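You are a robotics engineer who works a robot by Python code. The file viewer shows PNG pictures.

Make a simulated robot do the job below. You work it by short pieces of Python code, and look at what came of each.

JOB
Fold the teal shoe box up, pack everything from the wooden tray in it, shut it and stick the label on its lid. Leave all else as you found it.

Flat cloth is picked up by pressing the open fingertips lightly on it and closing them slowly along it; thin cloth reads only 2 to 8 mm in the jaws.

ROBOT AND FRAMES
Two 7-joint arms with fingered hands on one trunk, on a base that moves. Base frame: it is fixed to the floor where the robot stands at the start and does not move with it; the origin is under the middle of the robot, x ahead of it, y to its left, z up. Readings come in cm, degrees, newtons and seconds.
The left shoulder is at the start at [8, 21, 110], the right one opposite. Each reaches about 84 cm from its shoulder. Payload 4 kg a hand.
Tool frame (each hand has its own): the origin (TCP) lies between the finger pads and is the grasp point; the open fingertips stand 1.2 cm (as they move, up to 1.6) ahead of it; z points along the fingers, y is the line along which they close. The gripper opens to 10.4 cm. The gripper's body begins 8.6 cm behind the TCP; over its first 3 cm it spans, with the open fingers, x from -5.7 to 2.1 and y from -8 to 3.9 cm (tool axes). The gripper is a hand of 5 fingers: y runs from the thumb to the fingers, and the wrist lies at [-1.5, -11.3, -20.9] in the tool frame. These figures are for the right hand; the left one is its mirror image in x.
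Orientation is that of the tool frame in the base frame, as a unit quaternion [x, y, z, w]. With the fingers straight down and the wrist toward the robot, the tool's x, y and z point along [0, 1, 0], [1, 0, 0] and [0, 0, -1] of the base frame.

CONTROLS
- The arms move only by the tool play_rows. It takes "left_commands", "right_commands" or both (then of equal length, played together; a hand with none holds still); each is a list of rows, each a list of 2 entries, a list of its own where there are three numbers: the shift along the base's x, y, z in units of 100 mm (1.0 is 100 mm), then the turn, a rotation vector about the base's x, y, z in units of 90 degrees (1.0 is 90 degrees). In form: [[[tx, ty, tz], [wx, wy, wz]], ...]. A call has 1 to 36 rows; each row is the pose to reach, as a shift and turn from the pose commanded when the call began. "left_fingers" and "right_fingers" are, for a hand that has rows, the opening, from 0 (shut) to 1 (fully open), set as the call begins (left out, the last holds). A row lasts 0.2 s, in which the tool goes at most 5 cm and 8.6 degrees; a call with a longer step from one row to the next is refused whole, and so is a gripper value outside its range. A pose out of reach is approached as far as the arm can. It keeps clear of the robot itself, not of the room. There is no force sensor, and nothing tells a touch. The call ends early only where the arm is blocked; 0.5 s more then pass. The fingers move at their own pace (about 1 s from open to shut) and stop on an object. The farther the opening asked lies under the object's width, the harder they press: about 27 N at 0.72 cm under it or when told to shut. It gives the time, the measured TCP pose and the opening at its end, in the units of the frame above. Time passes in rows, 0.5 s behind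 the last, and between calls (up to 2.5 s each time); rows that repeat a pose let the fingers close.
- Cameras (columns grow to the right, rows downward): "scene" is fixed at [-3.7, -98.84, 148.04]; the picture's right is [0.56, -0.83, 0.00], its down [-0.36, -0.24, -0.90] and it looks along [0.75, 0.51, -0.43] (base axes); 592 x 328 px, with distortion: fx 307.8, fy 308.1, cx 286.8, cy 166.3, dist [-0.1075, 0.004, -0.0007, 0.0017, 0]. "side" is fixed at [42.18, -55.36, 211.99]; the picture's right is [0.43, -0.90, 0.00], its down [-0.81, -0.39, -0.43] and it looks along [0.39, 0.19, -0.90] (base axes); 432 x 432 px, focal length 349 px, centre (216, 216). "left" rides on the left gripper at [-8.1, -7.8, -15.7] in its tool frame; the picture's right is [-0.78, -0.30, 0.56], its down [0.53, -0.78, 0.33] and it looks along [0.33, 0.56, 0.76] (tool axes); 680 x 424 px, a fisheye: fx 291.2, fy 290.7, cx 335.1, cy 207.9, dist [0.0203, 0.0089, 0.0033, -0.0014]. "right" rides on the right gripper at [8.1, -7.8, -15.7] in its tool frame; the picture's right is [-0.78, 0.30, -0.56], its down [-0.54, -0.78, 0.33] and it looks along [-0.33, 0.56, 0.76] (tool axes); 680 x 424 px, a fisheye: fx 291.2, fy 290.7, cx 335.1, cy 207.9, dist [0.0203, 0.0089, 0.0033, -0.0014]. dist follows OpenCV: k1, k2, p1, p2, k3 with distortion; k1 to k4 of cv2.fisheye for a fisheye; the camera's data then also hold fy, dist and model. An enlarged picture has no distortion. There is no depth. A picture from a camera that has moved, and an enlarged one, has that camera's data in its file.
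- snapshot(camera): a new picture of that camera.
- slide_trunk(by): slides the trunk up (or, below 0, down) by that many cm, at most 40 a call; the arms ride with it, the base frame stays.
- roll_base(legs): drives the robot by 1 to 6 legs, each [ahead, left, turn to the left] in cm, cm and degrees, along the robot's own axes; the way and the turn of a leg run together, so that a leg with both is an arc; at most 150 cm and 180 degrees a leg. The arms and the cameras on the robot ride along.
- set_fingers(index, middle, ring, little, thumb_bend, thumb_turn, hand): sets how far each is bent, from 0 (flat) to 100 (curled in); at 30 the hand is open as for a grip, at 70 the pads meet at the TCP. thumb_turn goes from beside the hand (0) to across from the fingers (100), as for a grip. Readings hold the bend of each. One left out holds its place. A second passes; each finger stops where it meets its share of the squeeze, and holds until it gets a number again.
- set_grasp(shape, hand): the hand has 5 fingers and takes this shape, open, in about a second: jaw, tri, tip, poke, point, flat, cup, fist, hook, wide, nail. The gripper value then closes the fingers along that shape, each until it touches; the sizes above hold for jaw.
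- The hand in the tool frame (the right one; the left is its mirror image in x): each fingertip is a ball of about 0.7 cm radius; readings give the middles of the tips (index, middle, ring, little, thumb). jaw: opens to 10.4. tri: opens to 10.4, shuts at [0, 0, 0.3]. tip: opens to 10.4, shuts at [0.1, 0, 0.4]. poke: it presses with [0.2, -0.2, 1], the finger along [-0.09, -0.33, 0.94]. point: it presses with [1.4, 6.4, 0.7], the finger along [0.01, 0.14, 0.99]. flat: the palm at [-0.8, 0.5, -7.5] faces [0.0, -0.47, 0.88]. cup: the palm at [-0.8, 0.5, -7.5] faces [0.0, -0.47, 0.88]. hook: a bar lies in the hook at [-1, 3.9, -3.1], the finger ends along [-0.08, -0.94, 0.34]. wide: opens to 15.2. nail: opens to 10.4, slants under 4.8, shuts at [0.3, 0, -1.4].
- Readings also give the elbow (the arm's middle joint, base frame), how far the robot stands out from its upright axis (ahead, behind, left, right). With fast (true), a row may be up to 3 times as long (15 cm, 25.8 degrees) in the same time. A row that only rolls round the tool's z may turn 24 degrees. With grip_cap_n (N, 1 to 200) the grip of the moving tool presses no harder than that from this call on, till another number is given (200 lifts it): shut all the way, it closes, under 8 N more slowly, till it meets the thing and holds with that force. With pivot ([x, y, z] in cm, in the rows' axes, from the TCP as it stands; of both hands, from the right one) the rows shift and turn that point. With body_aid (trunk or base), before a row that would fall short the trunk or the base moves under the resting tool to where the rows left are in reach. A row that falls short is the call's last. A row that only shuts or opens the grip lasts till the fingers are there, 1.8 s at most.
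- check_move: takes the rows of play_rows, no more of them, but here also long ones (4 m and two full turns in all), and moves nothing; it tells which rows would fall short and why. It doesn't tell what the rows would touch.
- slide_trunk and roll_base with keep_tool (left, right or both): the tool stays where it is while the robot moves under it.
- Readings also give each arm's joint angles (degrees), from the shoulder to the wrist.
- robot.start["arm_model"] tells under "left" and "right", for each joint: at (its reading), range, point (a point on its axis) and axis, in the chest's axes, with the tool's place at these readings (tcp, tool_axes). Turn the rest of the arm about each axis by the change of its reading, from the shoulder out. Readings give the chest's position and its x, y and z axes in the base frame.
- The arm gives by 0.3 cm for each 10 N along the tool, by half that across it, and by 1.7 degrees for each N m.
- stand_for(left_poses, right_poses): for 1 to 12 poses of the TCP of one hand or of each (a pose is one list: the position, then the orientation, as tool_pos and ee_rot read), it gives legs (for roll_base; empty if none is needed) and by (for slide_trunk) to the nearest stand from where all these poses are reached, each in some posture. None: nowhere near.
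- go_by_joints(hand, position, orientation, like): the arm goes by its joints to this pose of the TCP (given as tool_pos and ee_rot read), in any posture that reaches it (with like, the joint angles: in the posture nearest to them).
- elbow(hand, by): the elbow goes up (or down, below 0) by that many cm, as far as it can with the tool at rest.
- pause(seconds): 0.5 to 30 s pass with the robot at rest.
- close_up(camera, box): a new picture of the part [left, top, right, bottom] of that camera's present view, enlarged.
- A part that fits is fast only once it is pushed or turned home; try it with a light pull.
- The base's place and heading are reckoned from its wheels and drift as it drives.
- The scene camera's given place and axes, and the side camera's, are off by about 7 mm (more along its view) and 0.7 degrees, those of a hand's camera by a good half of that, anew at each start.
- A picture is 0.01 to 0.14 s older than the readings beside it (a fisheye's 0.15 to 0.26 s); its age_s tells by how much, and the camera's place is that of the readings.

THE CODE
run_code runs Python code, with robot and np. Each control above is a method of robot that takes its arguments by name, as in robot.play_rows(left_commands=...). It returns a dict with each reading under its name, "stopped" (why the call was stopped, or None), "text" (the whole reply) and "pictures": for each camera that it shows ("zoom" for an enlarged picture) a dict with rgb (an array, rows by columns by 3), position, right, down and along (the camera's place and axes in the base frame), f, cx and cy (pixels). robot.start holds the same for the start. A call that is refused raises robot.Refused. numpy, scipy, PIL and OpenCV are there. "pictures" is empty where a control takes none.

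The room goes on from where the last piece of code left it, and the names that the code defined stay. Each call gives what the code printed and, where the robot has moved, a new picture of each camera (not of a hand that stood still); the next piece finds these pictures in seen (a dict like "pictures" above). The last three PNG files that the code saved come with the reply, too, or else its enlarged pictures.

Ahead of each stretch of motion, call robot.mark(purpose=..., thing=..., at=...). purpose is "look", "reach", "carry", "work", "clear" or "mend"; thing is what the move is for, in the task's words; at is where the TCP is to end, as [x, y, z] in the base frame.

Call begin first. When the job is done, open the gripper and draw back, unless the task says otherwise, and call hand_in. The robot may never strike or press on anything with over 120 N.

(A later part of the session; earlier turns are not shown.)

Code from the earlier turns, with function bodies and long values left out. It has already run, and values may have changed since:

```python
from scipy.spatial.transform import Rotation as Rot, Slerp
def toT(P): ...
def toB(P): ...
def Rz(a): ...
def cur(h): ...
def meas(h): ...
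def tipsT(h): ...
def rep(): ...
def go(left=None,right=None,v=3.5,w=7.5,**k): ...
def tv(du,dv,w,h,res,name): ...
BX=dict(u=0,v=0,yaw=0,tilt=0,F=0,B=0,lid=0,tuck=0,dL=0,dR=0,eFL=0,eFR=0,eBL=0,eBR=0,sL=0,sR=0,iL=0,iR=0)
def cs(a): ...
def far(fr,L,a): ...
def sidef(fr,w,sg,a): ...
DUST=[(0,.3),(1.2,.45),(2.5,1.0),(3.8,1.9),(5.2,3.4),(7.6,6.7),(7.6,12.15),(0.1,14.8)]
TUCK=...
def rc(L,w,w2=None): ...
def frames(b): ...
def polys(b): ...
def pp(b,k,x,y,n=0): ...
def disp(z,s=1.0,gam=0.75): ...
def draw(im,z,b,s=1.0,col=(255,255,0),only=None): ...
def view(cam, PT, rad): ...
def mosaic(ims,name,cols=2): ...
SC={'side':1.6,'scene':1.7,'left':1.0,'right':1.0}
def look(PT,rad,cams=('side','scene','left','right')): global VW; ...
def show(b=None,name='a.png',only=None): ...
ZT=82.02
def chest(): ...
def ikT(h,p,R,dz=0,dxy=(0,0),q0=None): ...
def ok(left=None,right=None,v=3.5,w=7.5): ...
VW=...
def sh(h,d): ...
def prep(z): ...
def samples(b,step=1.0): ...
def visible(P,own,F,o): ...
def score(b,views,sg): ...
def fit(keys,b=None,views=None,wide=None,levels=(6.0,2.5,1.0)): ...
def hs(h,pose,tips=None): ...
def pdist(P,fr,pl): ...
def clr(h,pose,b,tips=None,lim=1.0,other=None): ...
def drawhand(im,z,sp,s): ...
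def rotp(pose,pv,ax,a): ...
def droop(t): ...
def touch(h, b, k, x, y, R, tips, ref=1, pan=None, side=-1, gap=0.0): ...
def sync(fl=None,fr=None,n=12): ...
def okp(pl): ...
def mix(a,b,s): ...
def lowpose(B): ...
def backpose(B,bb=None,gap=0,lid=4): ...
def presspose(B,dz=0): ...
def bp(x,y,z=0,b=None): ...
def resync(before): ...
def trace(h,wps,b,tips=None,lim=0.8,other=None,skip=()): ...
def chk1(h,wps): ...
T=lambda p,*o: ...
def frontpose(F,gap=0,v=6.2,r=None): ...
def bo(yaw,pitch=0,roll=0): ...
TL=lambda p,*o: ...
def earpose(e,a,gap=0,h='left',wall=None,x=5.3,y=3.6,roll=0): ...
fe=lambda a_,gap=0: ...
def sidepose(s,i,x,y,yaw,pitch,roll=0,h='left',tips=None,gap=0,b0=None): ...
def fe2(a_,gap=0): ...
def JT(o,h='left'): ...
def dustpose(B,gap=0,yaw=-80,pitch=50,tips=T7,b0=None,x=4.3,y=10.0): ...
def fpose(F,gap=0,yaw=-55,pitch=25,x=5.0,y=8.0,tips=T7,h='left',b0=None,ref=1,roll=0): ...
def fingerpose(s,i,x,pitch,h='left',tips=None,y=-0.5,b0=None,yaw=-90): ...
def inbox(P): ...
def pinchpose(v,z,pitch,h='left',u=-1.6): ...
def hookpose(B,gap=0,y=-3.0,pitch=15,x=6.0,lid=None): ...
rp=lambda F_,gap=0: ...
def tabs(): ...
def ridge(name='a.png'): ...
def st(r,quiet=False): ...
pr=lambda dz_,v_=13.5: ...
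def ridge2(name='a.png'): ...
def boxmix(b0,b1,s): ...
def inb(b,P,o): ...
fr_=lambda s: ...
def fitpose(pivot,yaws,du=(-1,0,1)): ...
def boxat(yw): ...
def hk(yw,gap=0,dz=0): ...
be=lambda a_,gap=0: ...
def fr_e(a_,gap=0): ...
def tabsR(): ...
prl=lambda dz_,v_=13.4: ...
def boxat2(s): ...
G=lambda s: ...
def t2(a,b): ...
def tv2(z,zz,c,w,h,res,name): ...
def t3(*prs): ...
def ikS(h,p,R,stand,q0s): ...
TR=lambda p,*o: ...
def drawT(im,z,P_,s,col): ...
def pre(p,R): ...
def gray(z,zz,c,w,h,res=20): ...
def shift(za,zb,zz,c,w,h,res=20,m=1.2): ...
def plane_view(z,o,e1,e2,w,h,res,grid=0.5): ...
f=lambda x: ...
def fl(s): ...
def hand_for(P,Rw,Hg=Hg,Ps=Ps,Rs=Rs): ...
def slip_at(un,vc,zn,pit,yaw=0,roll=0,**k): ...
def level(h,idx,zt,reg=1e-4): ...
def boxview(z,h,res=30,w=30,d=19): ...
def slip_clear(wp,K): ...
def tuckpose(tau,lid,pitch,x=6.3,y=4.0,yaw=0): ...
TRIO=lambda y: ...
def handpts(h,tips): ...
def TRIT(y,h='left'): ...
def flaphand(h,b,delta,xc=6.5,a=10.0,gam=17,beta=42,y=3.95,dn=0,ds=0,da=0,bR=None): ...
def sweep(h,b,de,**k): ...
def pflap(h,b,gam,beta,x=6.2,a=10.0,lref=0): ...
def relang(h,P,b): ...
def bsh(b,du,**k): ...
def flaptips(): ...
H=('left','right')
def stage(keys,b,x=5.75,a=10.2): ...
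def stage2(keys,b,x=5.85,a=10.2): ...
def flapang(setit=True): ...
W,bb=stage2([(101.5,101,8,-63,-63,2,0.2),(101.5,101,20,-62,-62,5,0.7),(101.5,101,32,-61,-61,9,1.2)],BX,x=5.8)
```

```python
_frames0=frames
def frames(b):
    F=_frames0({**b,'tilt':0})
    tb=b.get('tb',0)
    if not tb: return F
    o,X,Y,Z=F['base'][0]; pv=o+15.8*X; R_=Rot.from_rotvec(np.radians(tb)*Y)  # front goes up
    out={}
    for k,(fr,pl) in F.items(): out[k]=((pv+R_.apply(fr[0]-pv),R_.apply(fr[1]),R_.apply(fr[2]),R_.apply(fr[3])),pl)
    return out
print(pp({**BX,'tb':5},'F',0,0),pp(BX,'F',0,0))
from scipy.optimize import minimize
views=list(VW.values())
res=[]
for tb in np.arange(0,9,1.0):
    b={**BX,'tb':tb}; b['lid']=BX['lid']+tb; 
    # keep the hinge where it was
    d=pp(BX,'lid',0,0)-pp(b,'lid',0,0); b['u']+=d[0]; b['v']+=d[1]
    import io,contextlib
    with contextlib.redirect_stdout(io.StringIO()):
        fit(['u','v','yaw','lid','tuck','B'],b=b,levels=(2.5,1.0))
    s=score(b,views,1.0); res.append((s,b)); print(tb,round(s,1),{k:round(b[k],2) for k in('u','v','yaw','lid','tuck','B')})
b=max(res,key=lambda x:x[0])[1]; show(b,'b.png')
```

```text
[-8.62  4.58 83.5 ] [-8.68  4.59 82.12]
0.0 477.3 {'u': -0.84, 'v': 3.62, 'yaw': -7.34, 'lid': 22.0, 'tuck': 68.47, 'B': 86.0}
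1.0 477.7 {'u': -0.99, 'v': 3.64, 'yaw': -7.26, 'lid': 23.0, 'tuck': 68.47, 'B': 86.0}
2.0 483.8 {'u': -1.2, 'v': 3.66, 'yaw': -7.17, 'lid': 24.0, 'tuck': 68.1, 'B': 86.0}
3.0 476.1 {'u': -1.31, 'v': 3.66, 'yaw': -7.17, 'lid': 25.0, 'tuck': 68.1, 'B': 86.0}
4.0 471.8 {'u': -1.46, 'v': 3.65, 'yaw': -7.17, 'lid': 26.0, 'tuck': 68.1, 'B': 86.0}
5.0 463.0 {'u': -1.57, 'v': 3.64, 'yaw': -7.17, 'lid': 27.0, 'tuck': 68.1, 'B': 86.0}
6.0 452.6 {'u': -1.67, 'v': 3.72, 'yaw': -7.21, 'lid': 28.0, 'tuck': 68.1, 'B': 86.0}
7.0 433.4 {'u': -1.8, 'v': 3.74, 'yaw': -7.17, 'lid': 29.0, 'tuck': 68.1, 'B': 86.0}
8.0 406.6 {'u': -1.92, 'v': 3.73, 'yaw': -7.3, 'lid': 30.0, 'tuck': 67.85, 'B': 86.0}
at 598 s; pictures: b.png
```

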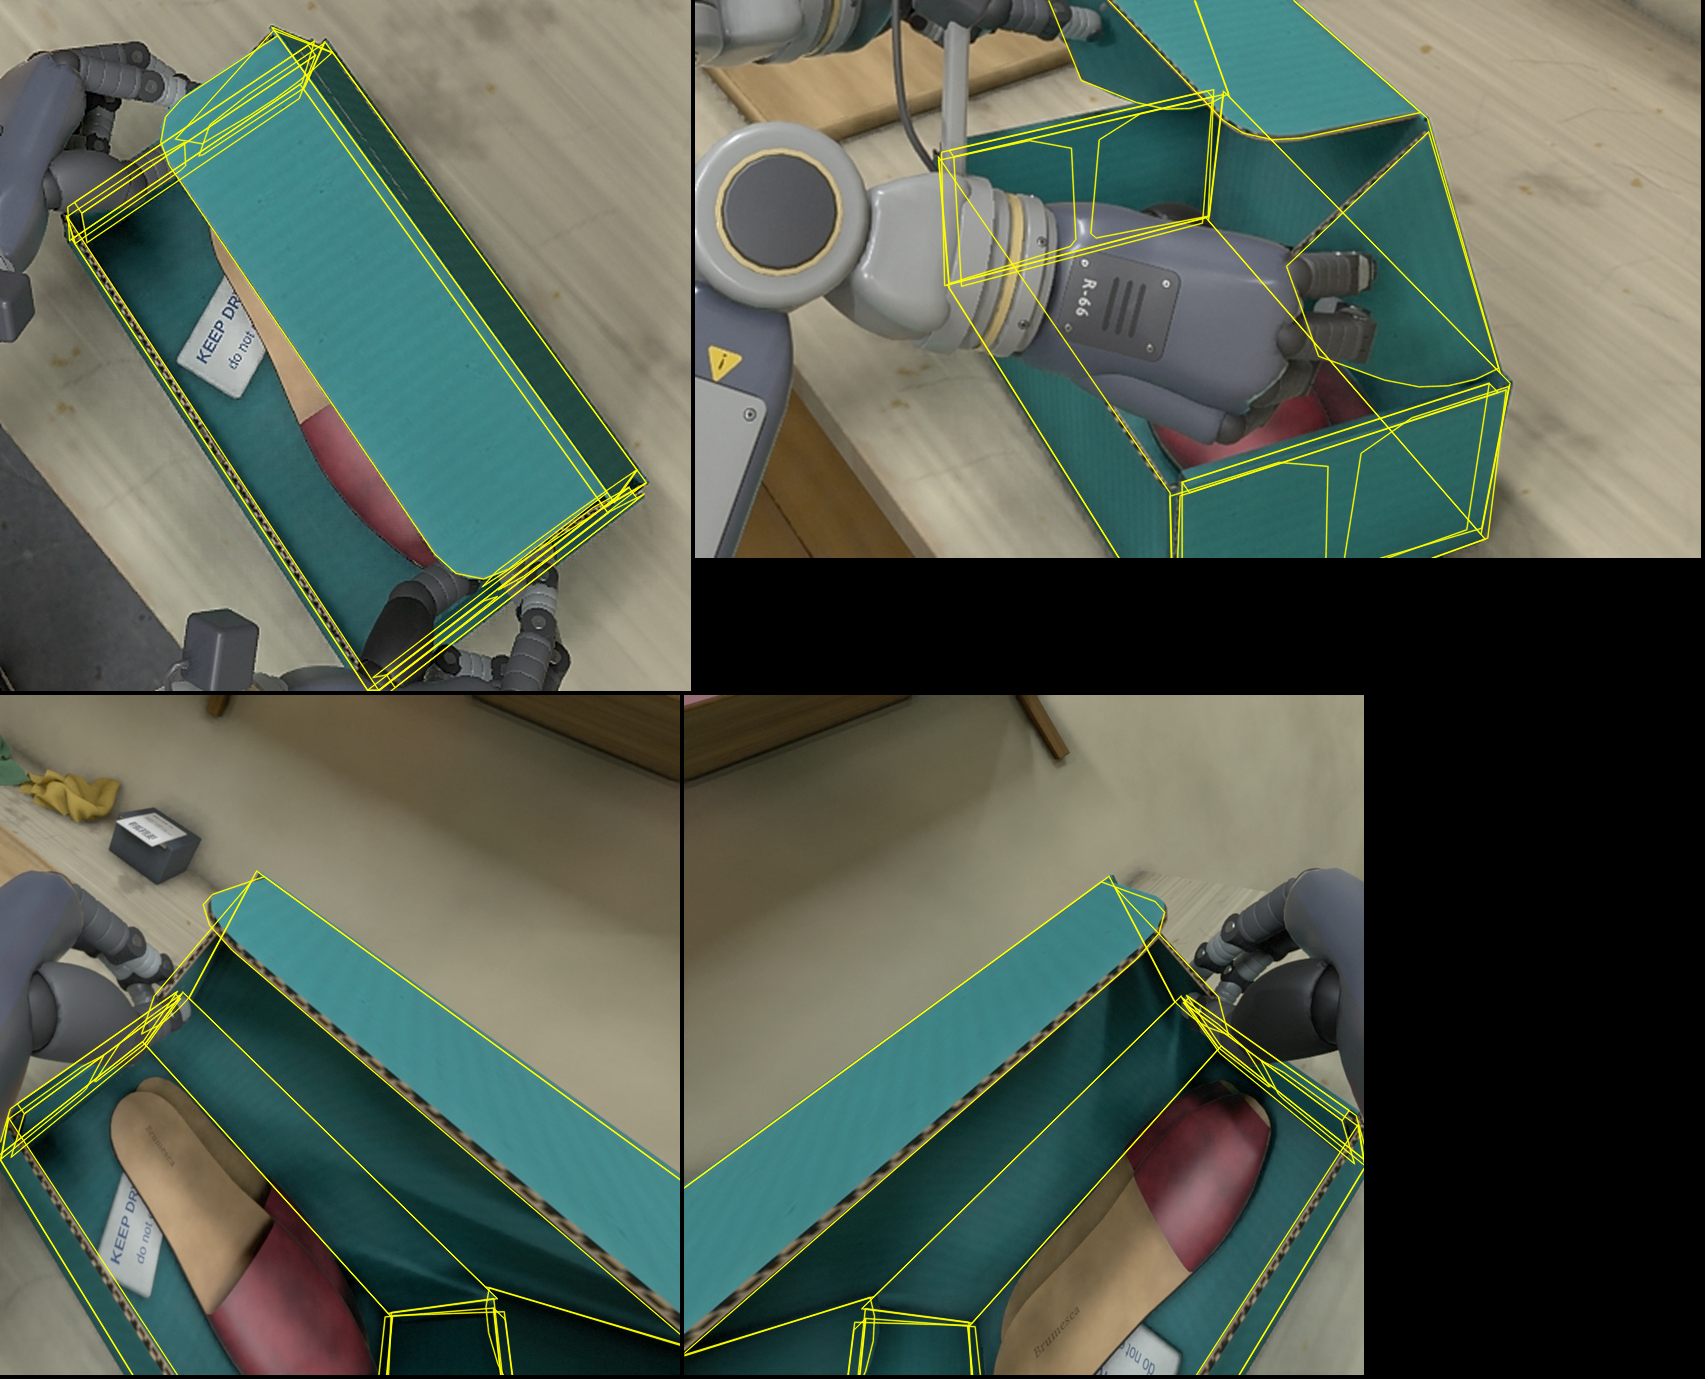

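```python
b2=b
z1=view('scene',pp(BX,'sR',4,0),11)
z2=view('right',pp(BX,'dL',3,2),6)
z3=view('left',pp(BX,'dR',3,2),6)
z4=view('scene',pp(BX,'dL',3,3),8)
mosaic([disp(z1,1.6),draw(disp(z1,1.6),z1,b2,1.6),disp(z2,1.0),disp(z3,1.0)],'a.png')
mosaic([disp(z4,1.6),draw(disp(z4,1.6),z4,b2,1.6)],'b.png')
print(DUST); print(TUCK)
```

```text
[(0, 0.3), (1.2, 0.45), (2.5, 1.0), (3.8, 1.9), (5.2, 3.4), (7.6, 6.7), (7.6, 12.15), (0.1, 14.8)]
[(0, -12.5), (5.6, -12.5), (6.75, -12.2), (7.6, -11.35), (7.9, -10.2), (7.9, 10.2), (7.6, 11.35), (6.75, 12.2), (5.6, 12.5), (0, 12.5)]
at 598 s; pictures: a.png, b.png
```

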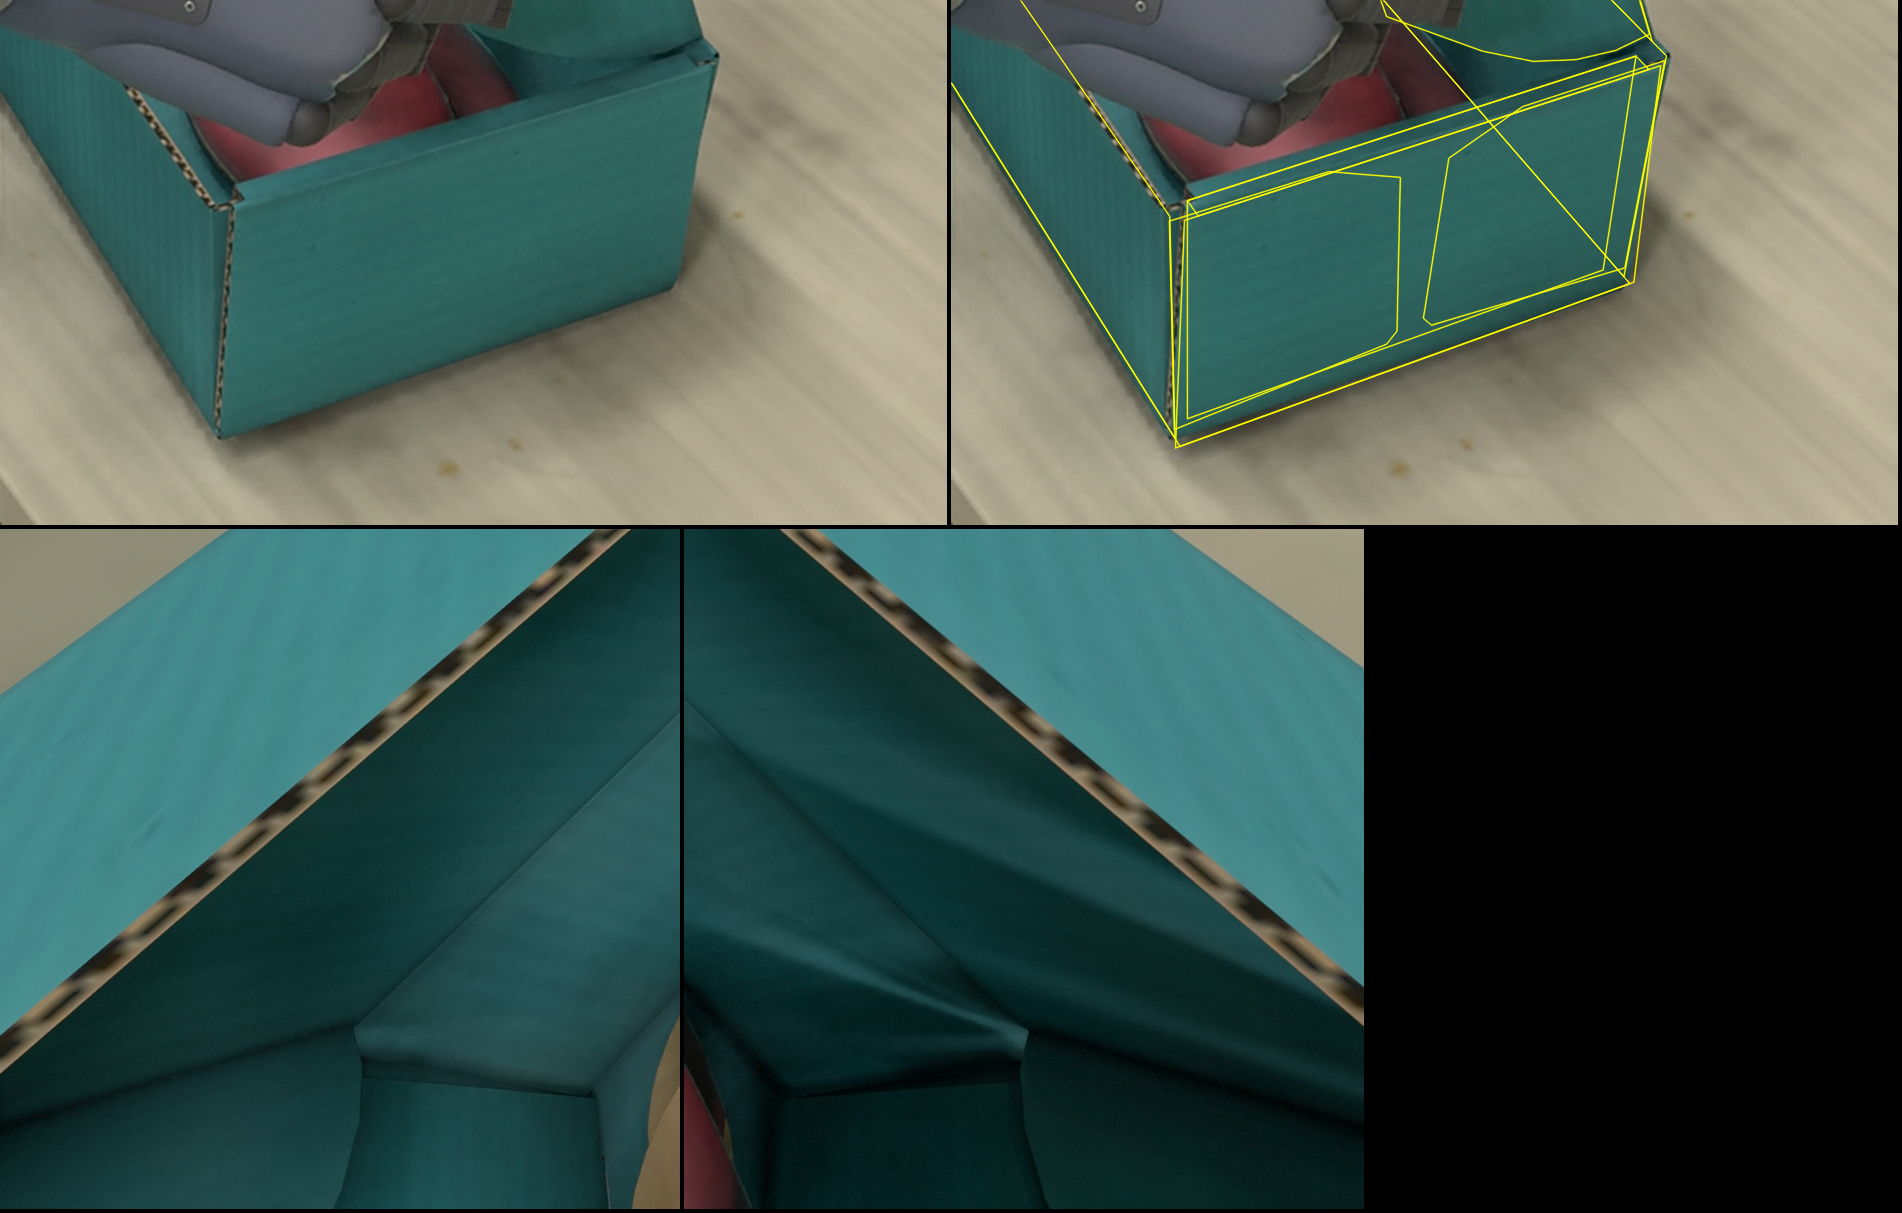

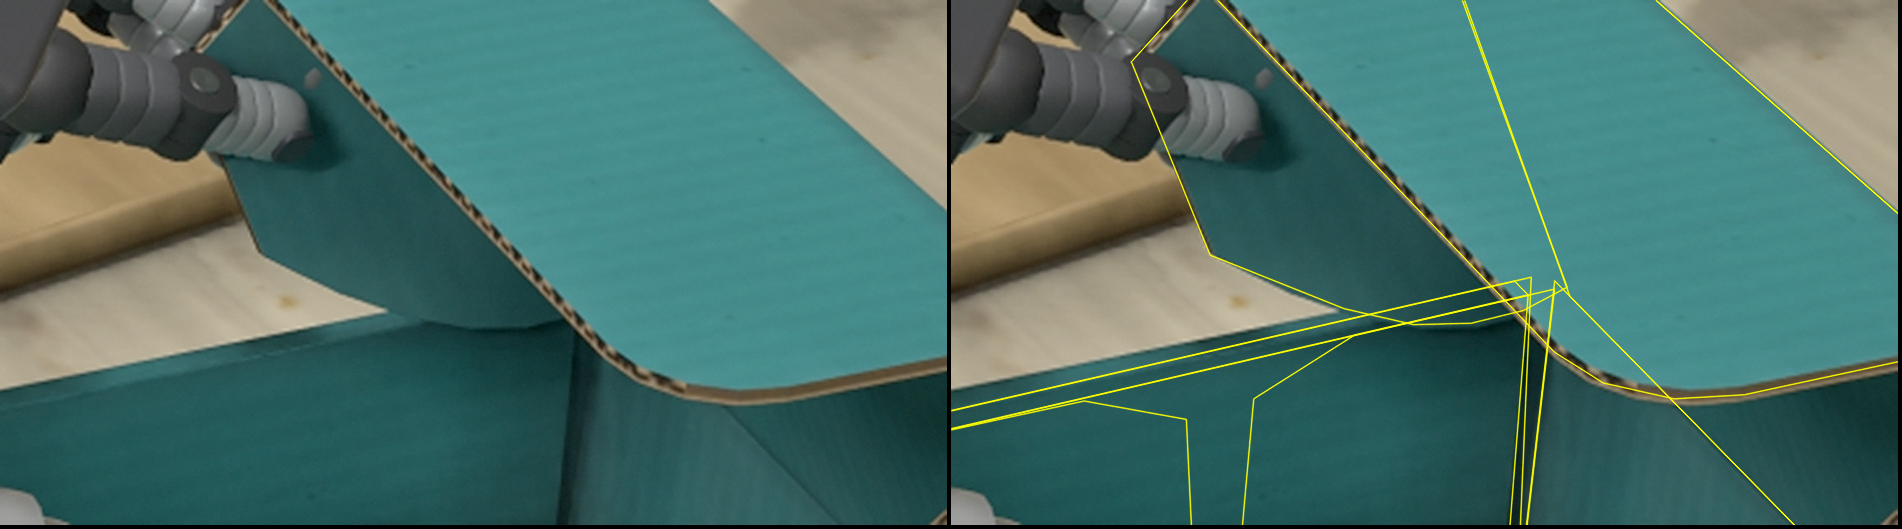

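```python
def rayplane(z,uv,P0,N):
    d=z['along']+ (uv[0]-z['cx'])/z['f']*z['right']+(uv[1]-z['cy'])/z['f']*z['down']
    o=toT(z['position']); d=toT(z['position']+d)-o; return o+d*((P0-o)@N)/(d@N)
fr=frames({**b2,'tb':0})['sR'][0]
for nm,uv in dict(fb=(222,438),bb=(673,288),ft=(236,207),bt=(703,66)).items():
    P=rayplane(z1,np.array(uv)/1.6,fr[0]-0.1*fr[3],fr[3]); print(nm,P.round(2),(Rz(-b2['yaw']).apply(P-[b2['u'],b2['v'],ZT])).round(2))
rep()
for h in H: print(h,'cmd',cur(h)[0].round(2),'meas',meas(h)[0].round(2),np.degrees((meas(h)[1]*cur(h)[1].inv()).as_rotvec()).round(2)); print(tipsT(h).round(2))
```

```text
fb [-11.05  -9.39  83.2 ] [ -8.15 -14.18   1.18]
bb [  4.61 -11.36  82.12] [  7.63 -14.18   0.1 ]
ft [-10.6   -9.45  91.7 ] [ -7.7  -14.18   9.68]
bt [  5.01 -11.41  90.76] [  8.04 -14.18   8.74]
t 597.6
  left [-0.2  16.19 97.76] err [-0.08  0.7   0.52] [ 0.3 -1.1  2.4] open 0.0 bend [ 62  72 100 100  70  99] q [ 30  24 -71 121 -36 -90 117] elb [-32.  38.  87.]
  right [-3.25 -9.01 98.17] err [-0.06 -0.76  0.93] [-0.5 -1.5 -2.3] open 0.01 bend [ 64  71 100 100  69 100] q [ 36  19 -68 123 -33 -82 109] elb [-42. -17.  86.]
left cmd [-0.12 15.49 97.24] meas [-0.2  16.19 97.76] [ 0.28 -1.09  2.41]
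[[ 1.3  16.35 98.44]
 [-0.31 16.74 96.85]
 [-6.2  19.58 99.03]
 [-7.16 20.22 98.23]
 [-0.1  15.2  98.17]]
right cmd [-3.19 -8.25 97.24] meas [-3.25 -9.01 98.17] [-0.53 -1.49 -2.3 ]
[[ -1.93  -9.73  98.82]
 [ -3.21  -9.57  97.15]
 [ -9.87 -10.67  99.26]
 [-11.   -10.97  98.47]
 [ -3.14  -8.25  98.31]]
at 598 s; pictures: none, as the robot has not moved
```

```python
BX.update(res[4][1]); print(BX)
flapang()
B0={**BX,'tb':0}
TRS=TRIO(0.85)
for keys in ([(100,101,36,-52,-52,15,-0.1),(99,100,44,-56,-56,18,-0.1),(98,99,52,-58,-58,22,-0.1)],):
    W,bb=stage2(keys,B0,x=5.8,a=10.1)
    for h in H:
        print(h,'cur',cur(h)[0].round(2))
        q=None
        for k,p in zip(keys,W[h]):
            q,e,mg,pts=ikT(h,*p,q0=q); b_={**B0,'lid':k[2]-2,'dL':94,'dR':94}
            print(h,k[2],p[0].round(2),np.degrees((p[1]*cur(h)[1].inv()).magnitude()).round(1),np.round(q),round(e,2),round(mg,1),pts[3].round(),'|',clr(h,p,b_,lim=1.5))
    print(ok(W['left'],W['right']))
```

```text
{'u': -1.458225991644037, 'v': 3.6511893007617067, 'yaw': -7.168750000000001, 'tilt': 0, 'F': 87.0, 'B': 86.0, 'lid': 26.0, 'tuck': 68.1, 'dL': np.float64(95.77426114885179), 'dR': np.float64(92.69226514691057), 'eFL': 90, 'eFR': 90, 'eBL': 90, 'eBR': 90, 'sL': 90, 'sR': 90, 'iL': 180, 'iR': 180, 'tb': np.float64(4.0)}
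{'left': (np.float64(95.8), np.float64(6.28), np.float64(9.78)), 'right': (np.float64(92.7), np.float64(6.11), np.float64(9.99))}
left cur [-0.12 15.49 97.24]
left 36 [-2.   15.94 96.3 ] 11.1 [  69.   18. -106.  125.  -37.  -68.  115.] 0.0 22.3 [-39.  42.  87.] | dL:midT -0.6o
left 44 [-2.68 16.11 94.8 ] 10.9 [  70.   24. -116.  122.  -47.  -73.  131.] 0.0 25.0 [-37.  44.  88.] | dL:midT -0.5o
left 52 [-3.15 16.27 93.21] 14.0 [  71.   28. -124.  118.  -55.  -75.  144.] 0.0 23.4 [-36.  46.  89.] | F:litD 1.1i, eFL:litP 0.9o, dL:indT -0.7i, sL:litP 0.5o, rL:litP 0.5o, iL:midT 0.9o
right cur [-3.19 -8.25 97.24]
right 36 [-5.   -8.03 96.31] 11.4 [ 43. -10. -54. 126. -24. -47.  79.] 0.0 20.8 [-53.  -6.  86.] | dR:midT -0.8o
right 44 [-5.71 -8.02 94.81] 11.0 [ 41. -19. -52. 124. -35. -36.  85.] 0.0 23.0 [-56.  -2.  87.] | dR:midT -0.7o
right 52 [-6.2  -8.05 93.22] 14.1 [ 44. -28. -50. 120. -42. -21.  89.] 0.0 26.7 [-58.   2.  89.] | F:litD 1.0i, eFR:litP 0.9o, dR:indT -0.8i, sR:litP 0.5o, rR:litP 0.5o, iR:midT 0.9o
True
at 598 s; pictures: scene, side
```

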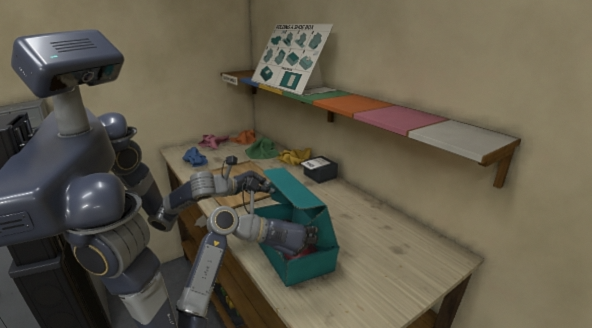

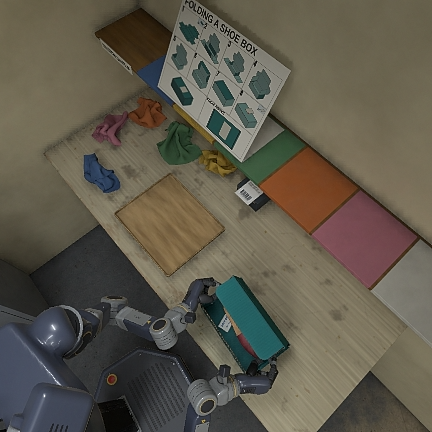

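```python
keys=[(101,102,34,-51,-51,13,-0.15),(100,101,44,-56,-56,18,-0.15)]
W,bb=stage2(keys,B0,x=5.95,a=10.0)
robot.mark(purpose='work',thing='shoe box lid',at=toB(W['right'][-1][0]).round(1).tolist())
if ok(W['left'],W['right']):
    go(W['left'],W['right'],v=0.6,w=2.0)
look(np.array([BX['u'],BX['v'],90]),19)
BX.update(tb=0,lid=42)
fit(['u','v','yaw','lid','tuck'],wide={'lid':(30,50)},levels=(2.5,1.0)); flapang(); show(BX)
```

```text
t 600.9
  left [-2.73 16.97 95.25] err [0.05 0.97 0.62] [-0.3 -1.1  3.1] open 0.0 bend [ 61  71 100 100  70 100] q [  78   19 -121  123  -52  -71  129] elb [-39.  42.  87.]
  right [-5.89 -8.74 95.24] err [-0.12 -0.85  0.59] [ 0.1 -0.3 -2.6] open 0.02 bend [ 60  71 100 100  70  99] q [ 46 -22 -56 125 -40 -35  86] elb [-56.  -1.  88.]
{'u': -1.08, 'v': 3.8, 'yaw': -7.39, 'lid': 39.25, 'tuck': 65.85}
{'left': (np.float64(92.0), np.float64(6.77), np.float64(10.34)), 'right': (np.float64(92.1), np.float64(6.33), np.float64(10.57))}
at 601 s; pictures: scene, right, left, side, a.png
```

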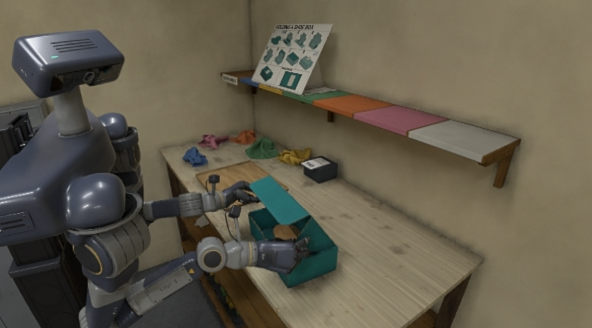

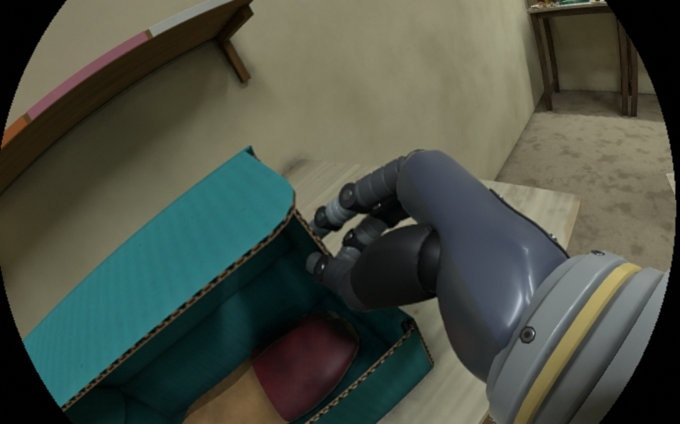

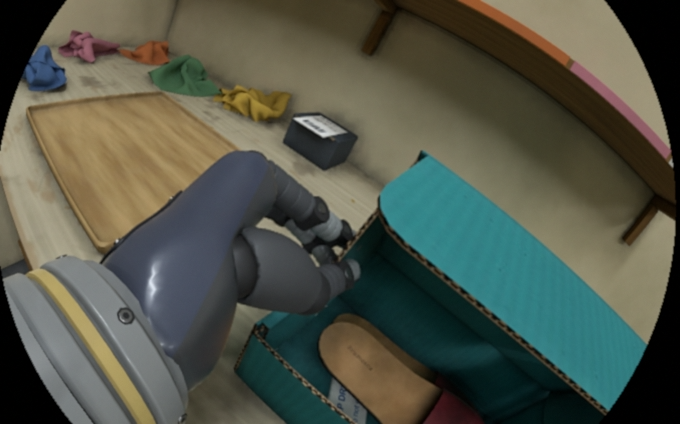

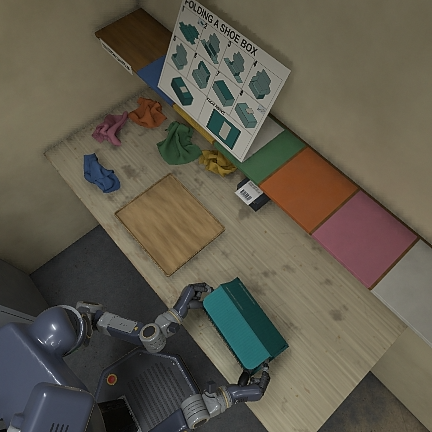

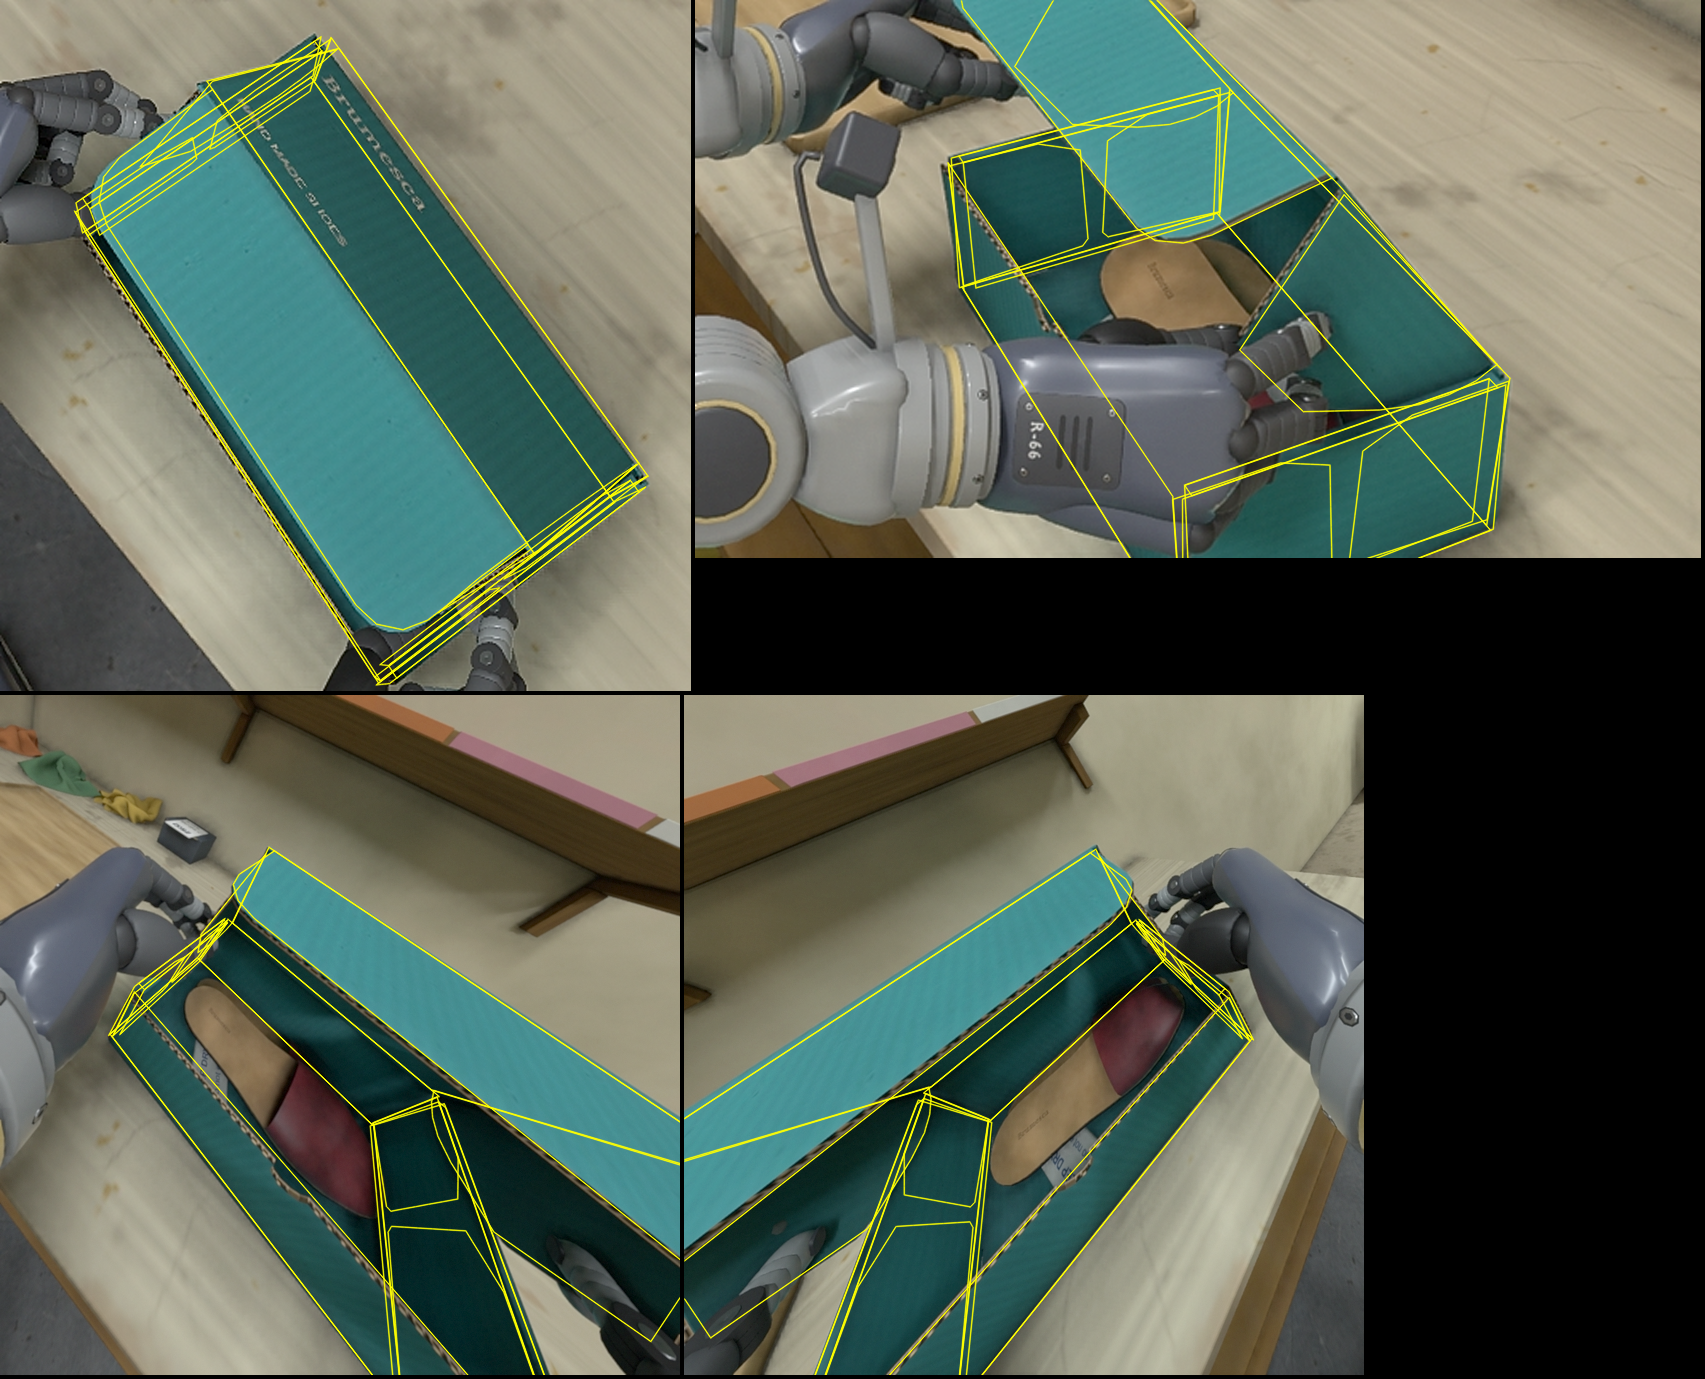

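```python
def fitall(keys,b=None,views=None,sg=1.0,steps=None):
    b=b if b is not None else BX; views=views or list(VW.values())
    sc=np.array([0.12 if k in('u','v') else 0.4 if k in('yaw','tb') else 1.0 for k in keys]); x0=np.array([b.get(k,0) for k in keys],float)
    for s_ in (2.5,1.0):
        f=lambda x:-score({**b,**dict(zip(keys,x0+x*sc))},views,s_)
        r=minimize(f,np.zeros(len(keys)),method='Nelder-Mead',options=dict(initial_simplex=np.vstack([np.zeros(len(keys)),-np.eye(len(keys))*s_]),maxfev=260,xatol=0.1,fatol=0.2))
        x0=x0+r.x*sc
    b.update({k:float(x) for k,x in zip(keys,x0)}); print({k:round(b[k],2) for k in keys},round(-r.fun,1)); return b
import time; t0=time.time()
fitall(['u','v','yaw','lid','tuck','B','F','tb']); print(time.time()-t0); flapang(); show(BX,'b.png')
z2=view('right',pp(BX,'dL',5,6),7)
z3=view('left',pp(BX,'dR',5,6),7)
z1=view('scene',pp(BX,'dR',5,5),8)
mosaic([disp(z2,1.0),disp(z3,1.0),disp(z1,1.6)],'a.png')
```

```text
{'u': -0.66, 'v': 3.73, 'yaw': -6.63, 'lid': 32.68, 'tuck': 66.92, 'B': 88.84, 'F': 89.22, 'tb': -2.84} 549.6
10.731146574020386
{'left': (np.float64(91.5), np.float64(6.45), np.float64(9.89)), 'right': (np.float64(92.6), np.float64(6.3), np.float64(10.31))}
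at 601 s; pictures: b.png, a.png
```

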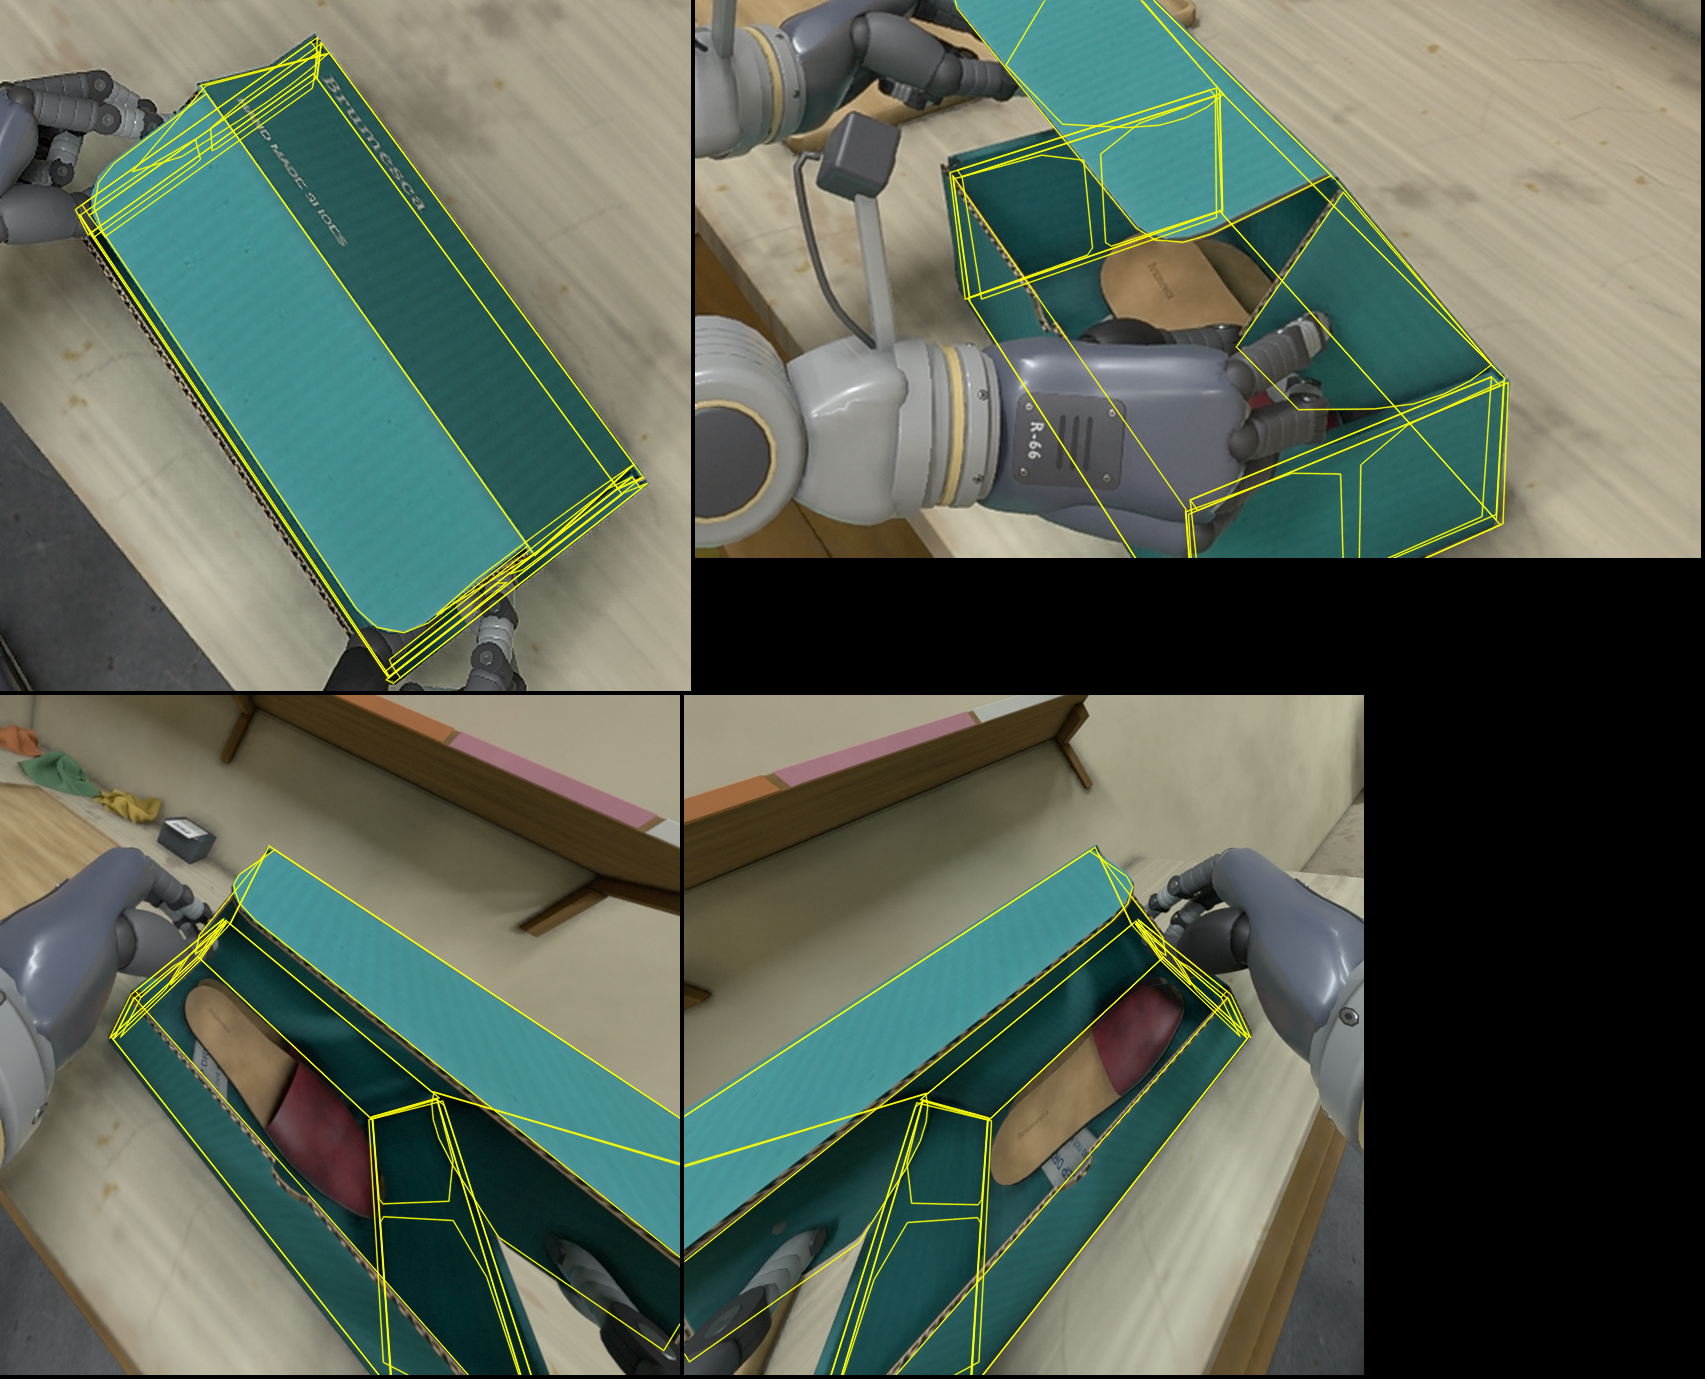

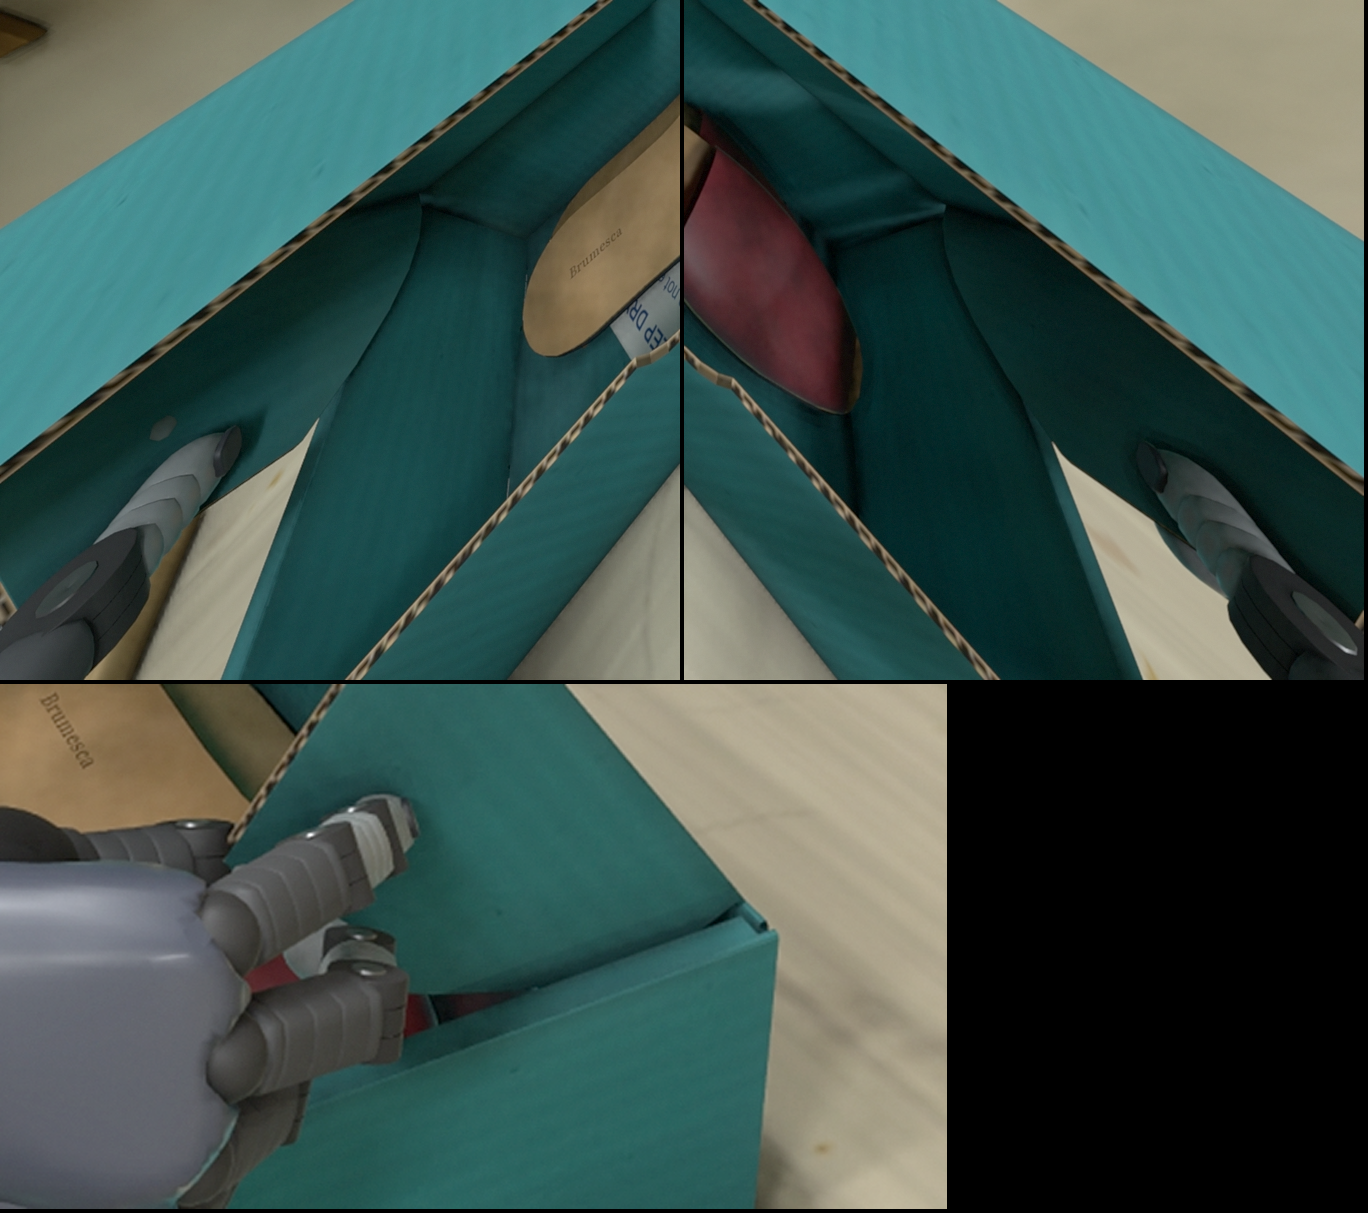

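```python
hinge=pp(BX,'lid',0,0); print(hinge)
BX.update(tb=0,B=86,F=87,yaw=-6.8,lid=38.4,tuck=66.9); d=hinge-pp(BX,'lid',0,0); BX['u']+=d[0]; BX['v']+=d[1]; print(BX,d)
fit(['lid','tuck'],levels=(1.0,)); flapang(); show(BX,'b.png')
keys=[(99.5,100,54,-59,-59,21,0)]
W,bb=stage2(keys,BX,x=6.0,a=9.95)
for h in H:
    p=W[h][-1]; dp=meas(h)[0]-cur(h)[0]; dR=meas(h)[1]*cur(h)[1].inv()
    print(h,cur(h)[0].round(2),p[0].round(2),clr(h,(p[0]+dp,dR*p[1]),{**BX,'lid':49},lim=2.0))
    print('   now',clr(h,meas(h),BX,lim=2.5))
```

```text
[ 6.93  2.85 90.62]
{'u': np.float64(-1.4986844923474436), 'v': np.float64(3.8537841870094343), 'yaw': -6.8, 'tilt': 0, 'F': 87, 'B': 86, 'lid': 38.4, 'tuck': 66.9, 'dL': np.float64(91.51130423824894), 'dR': np.float64(92.61391027485506), 'eFL': 90, 'eFR': 90, 'eBL': 90, 'eBR': 90, 'sL': 90, 'sR': 90, 'iL': 180, 'iR': 180, 'tb': 0} [-0.83  0.12  0.02]
{'lid': 38.4, 'tuck': 66.65}
{'left': (np.float64(91.8), np.float64(6.47), np.float64(9.93)), 'right': (np.float64(92.3), np.float64(6.25), np.float64(10.31))}
left [-2.78 16.   94.63] [-3.27 16.27 92.59] F:litP 1.5i, eFL:midT 1.2o, dL:thT -0.5i, sL:midT 0.9i, rL:midT 0.9o, iL:midT 0.9i
   now dL:indT -0.3o, sL:litP 2.4o, rL:litP 2.4o
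right [-5.77 -7.89 94.65] [-6.13 -7.75 92.59] F:litD 1.4i, eFR:midT 1.2i, dR:indT -0.3o, sR:litP 0.9o, rR:midT 0.8o, iR:midT 0.8o
   now dR:thT -0.3i, sR:litP 2.5o, rR:litP 2.5o
at 601 s; pictures: b.png
```

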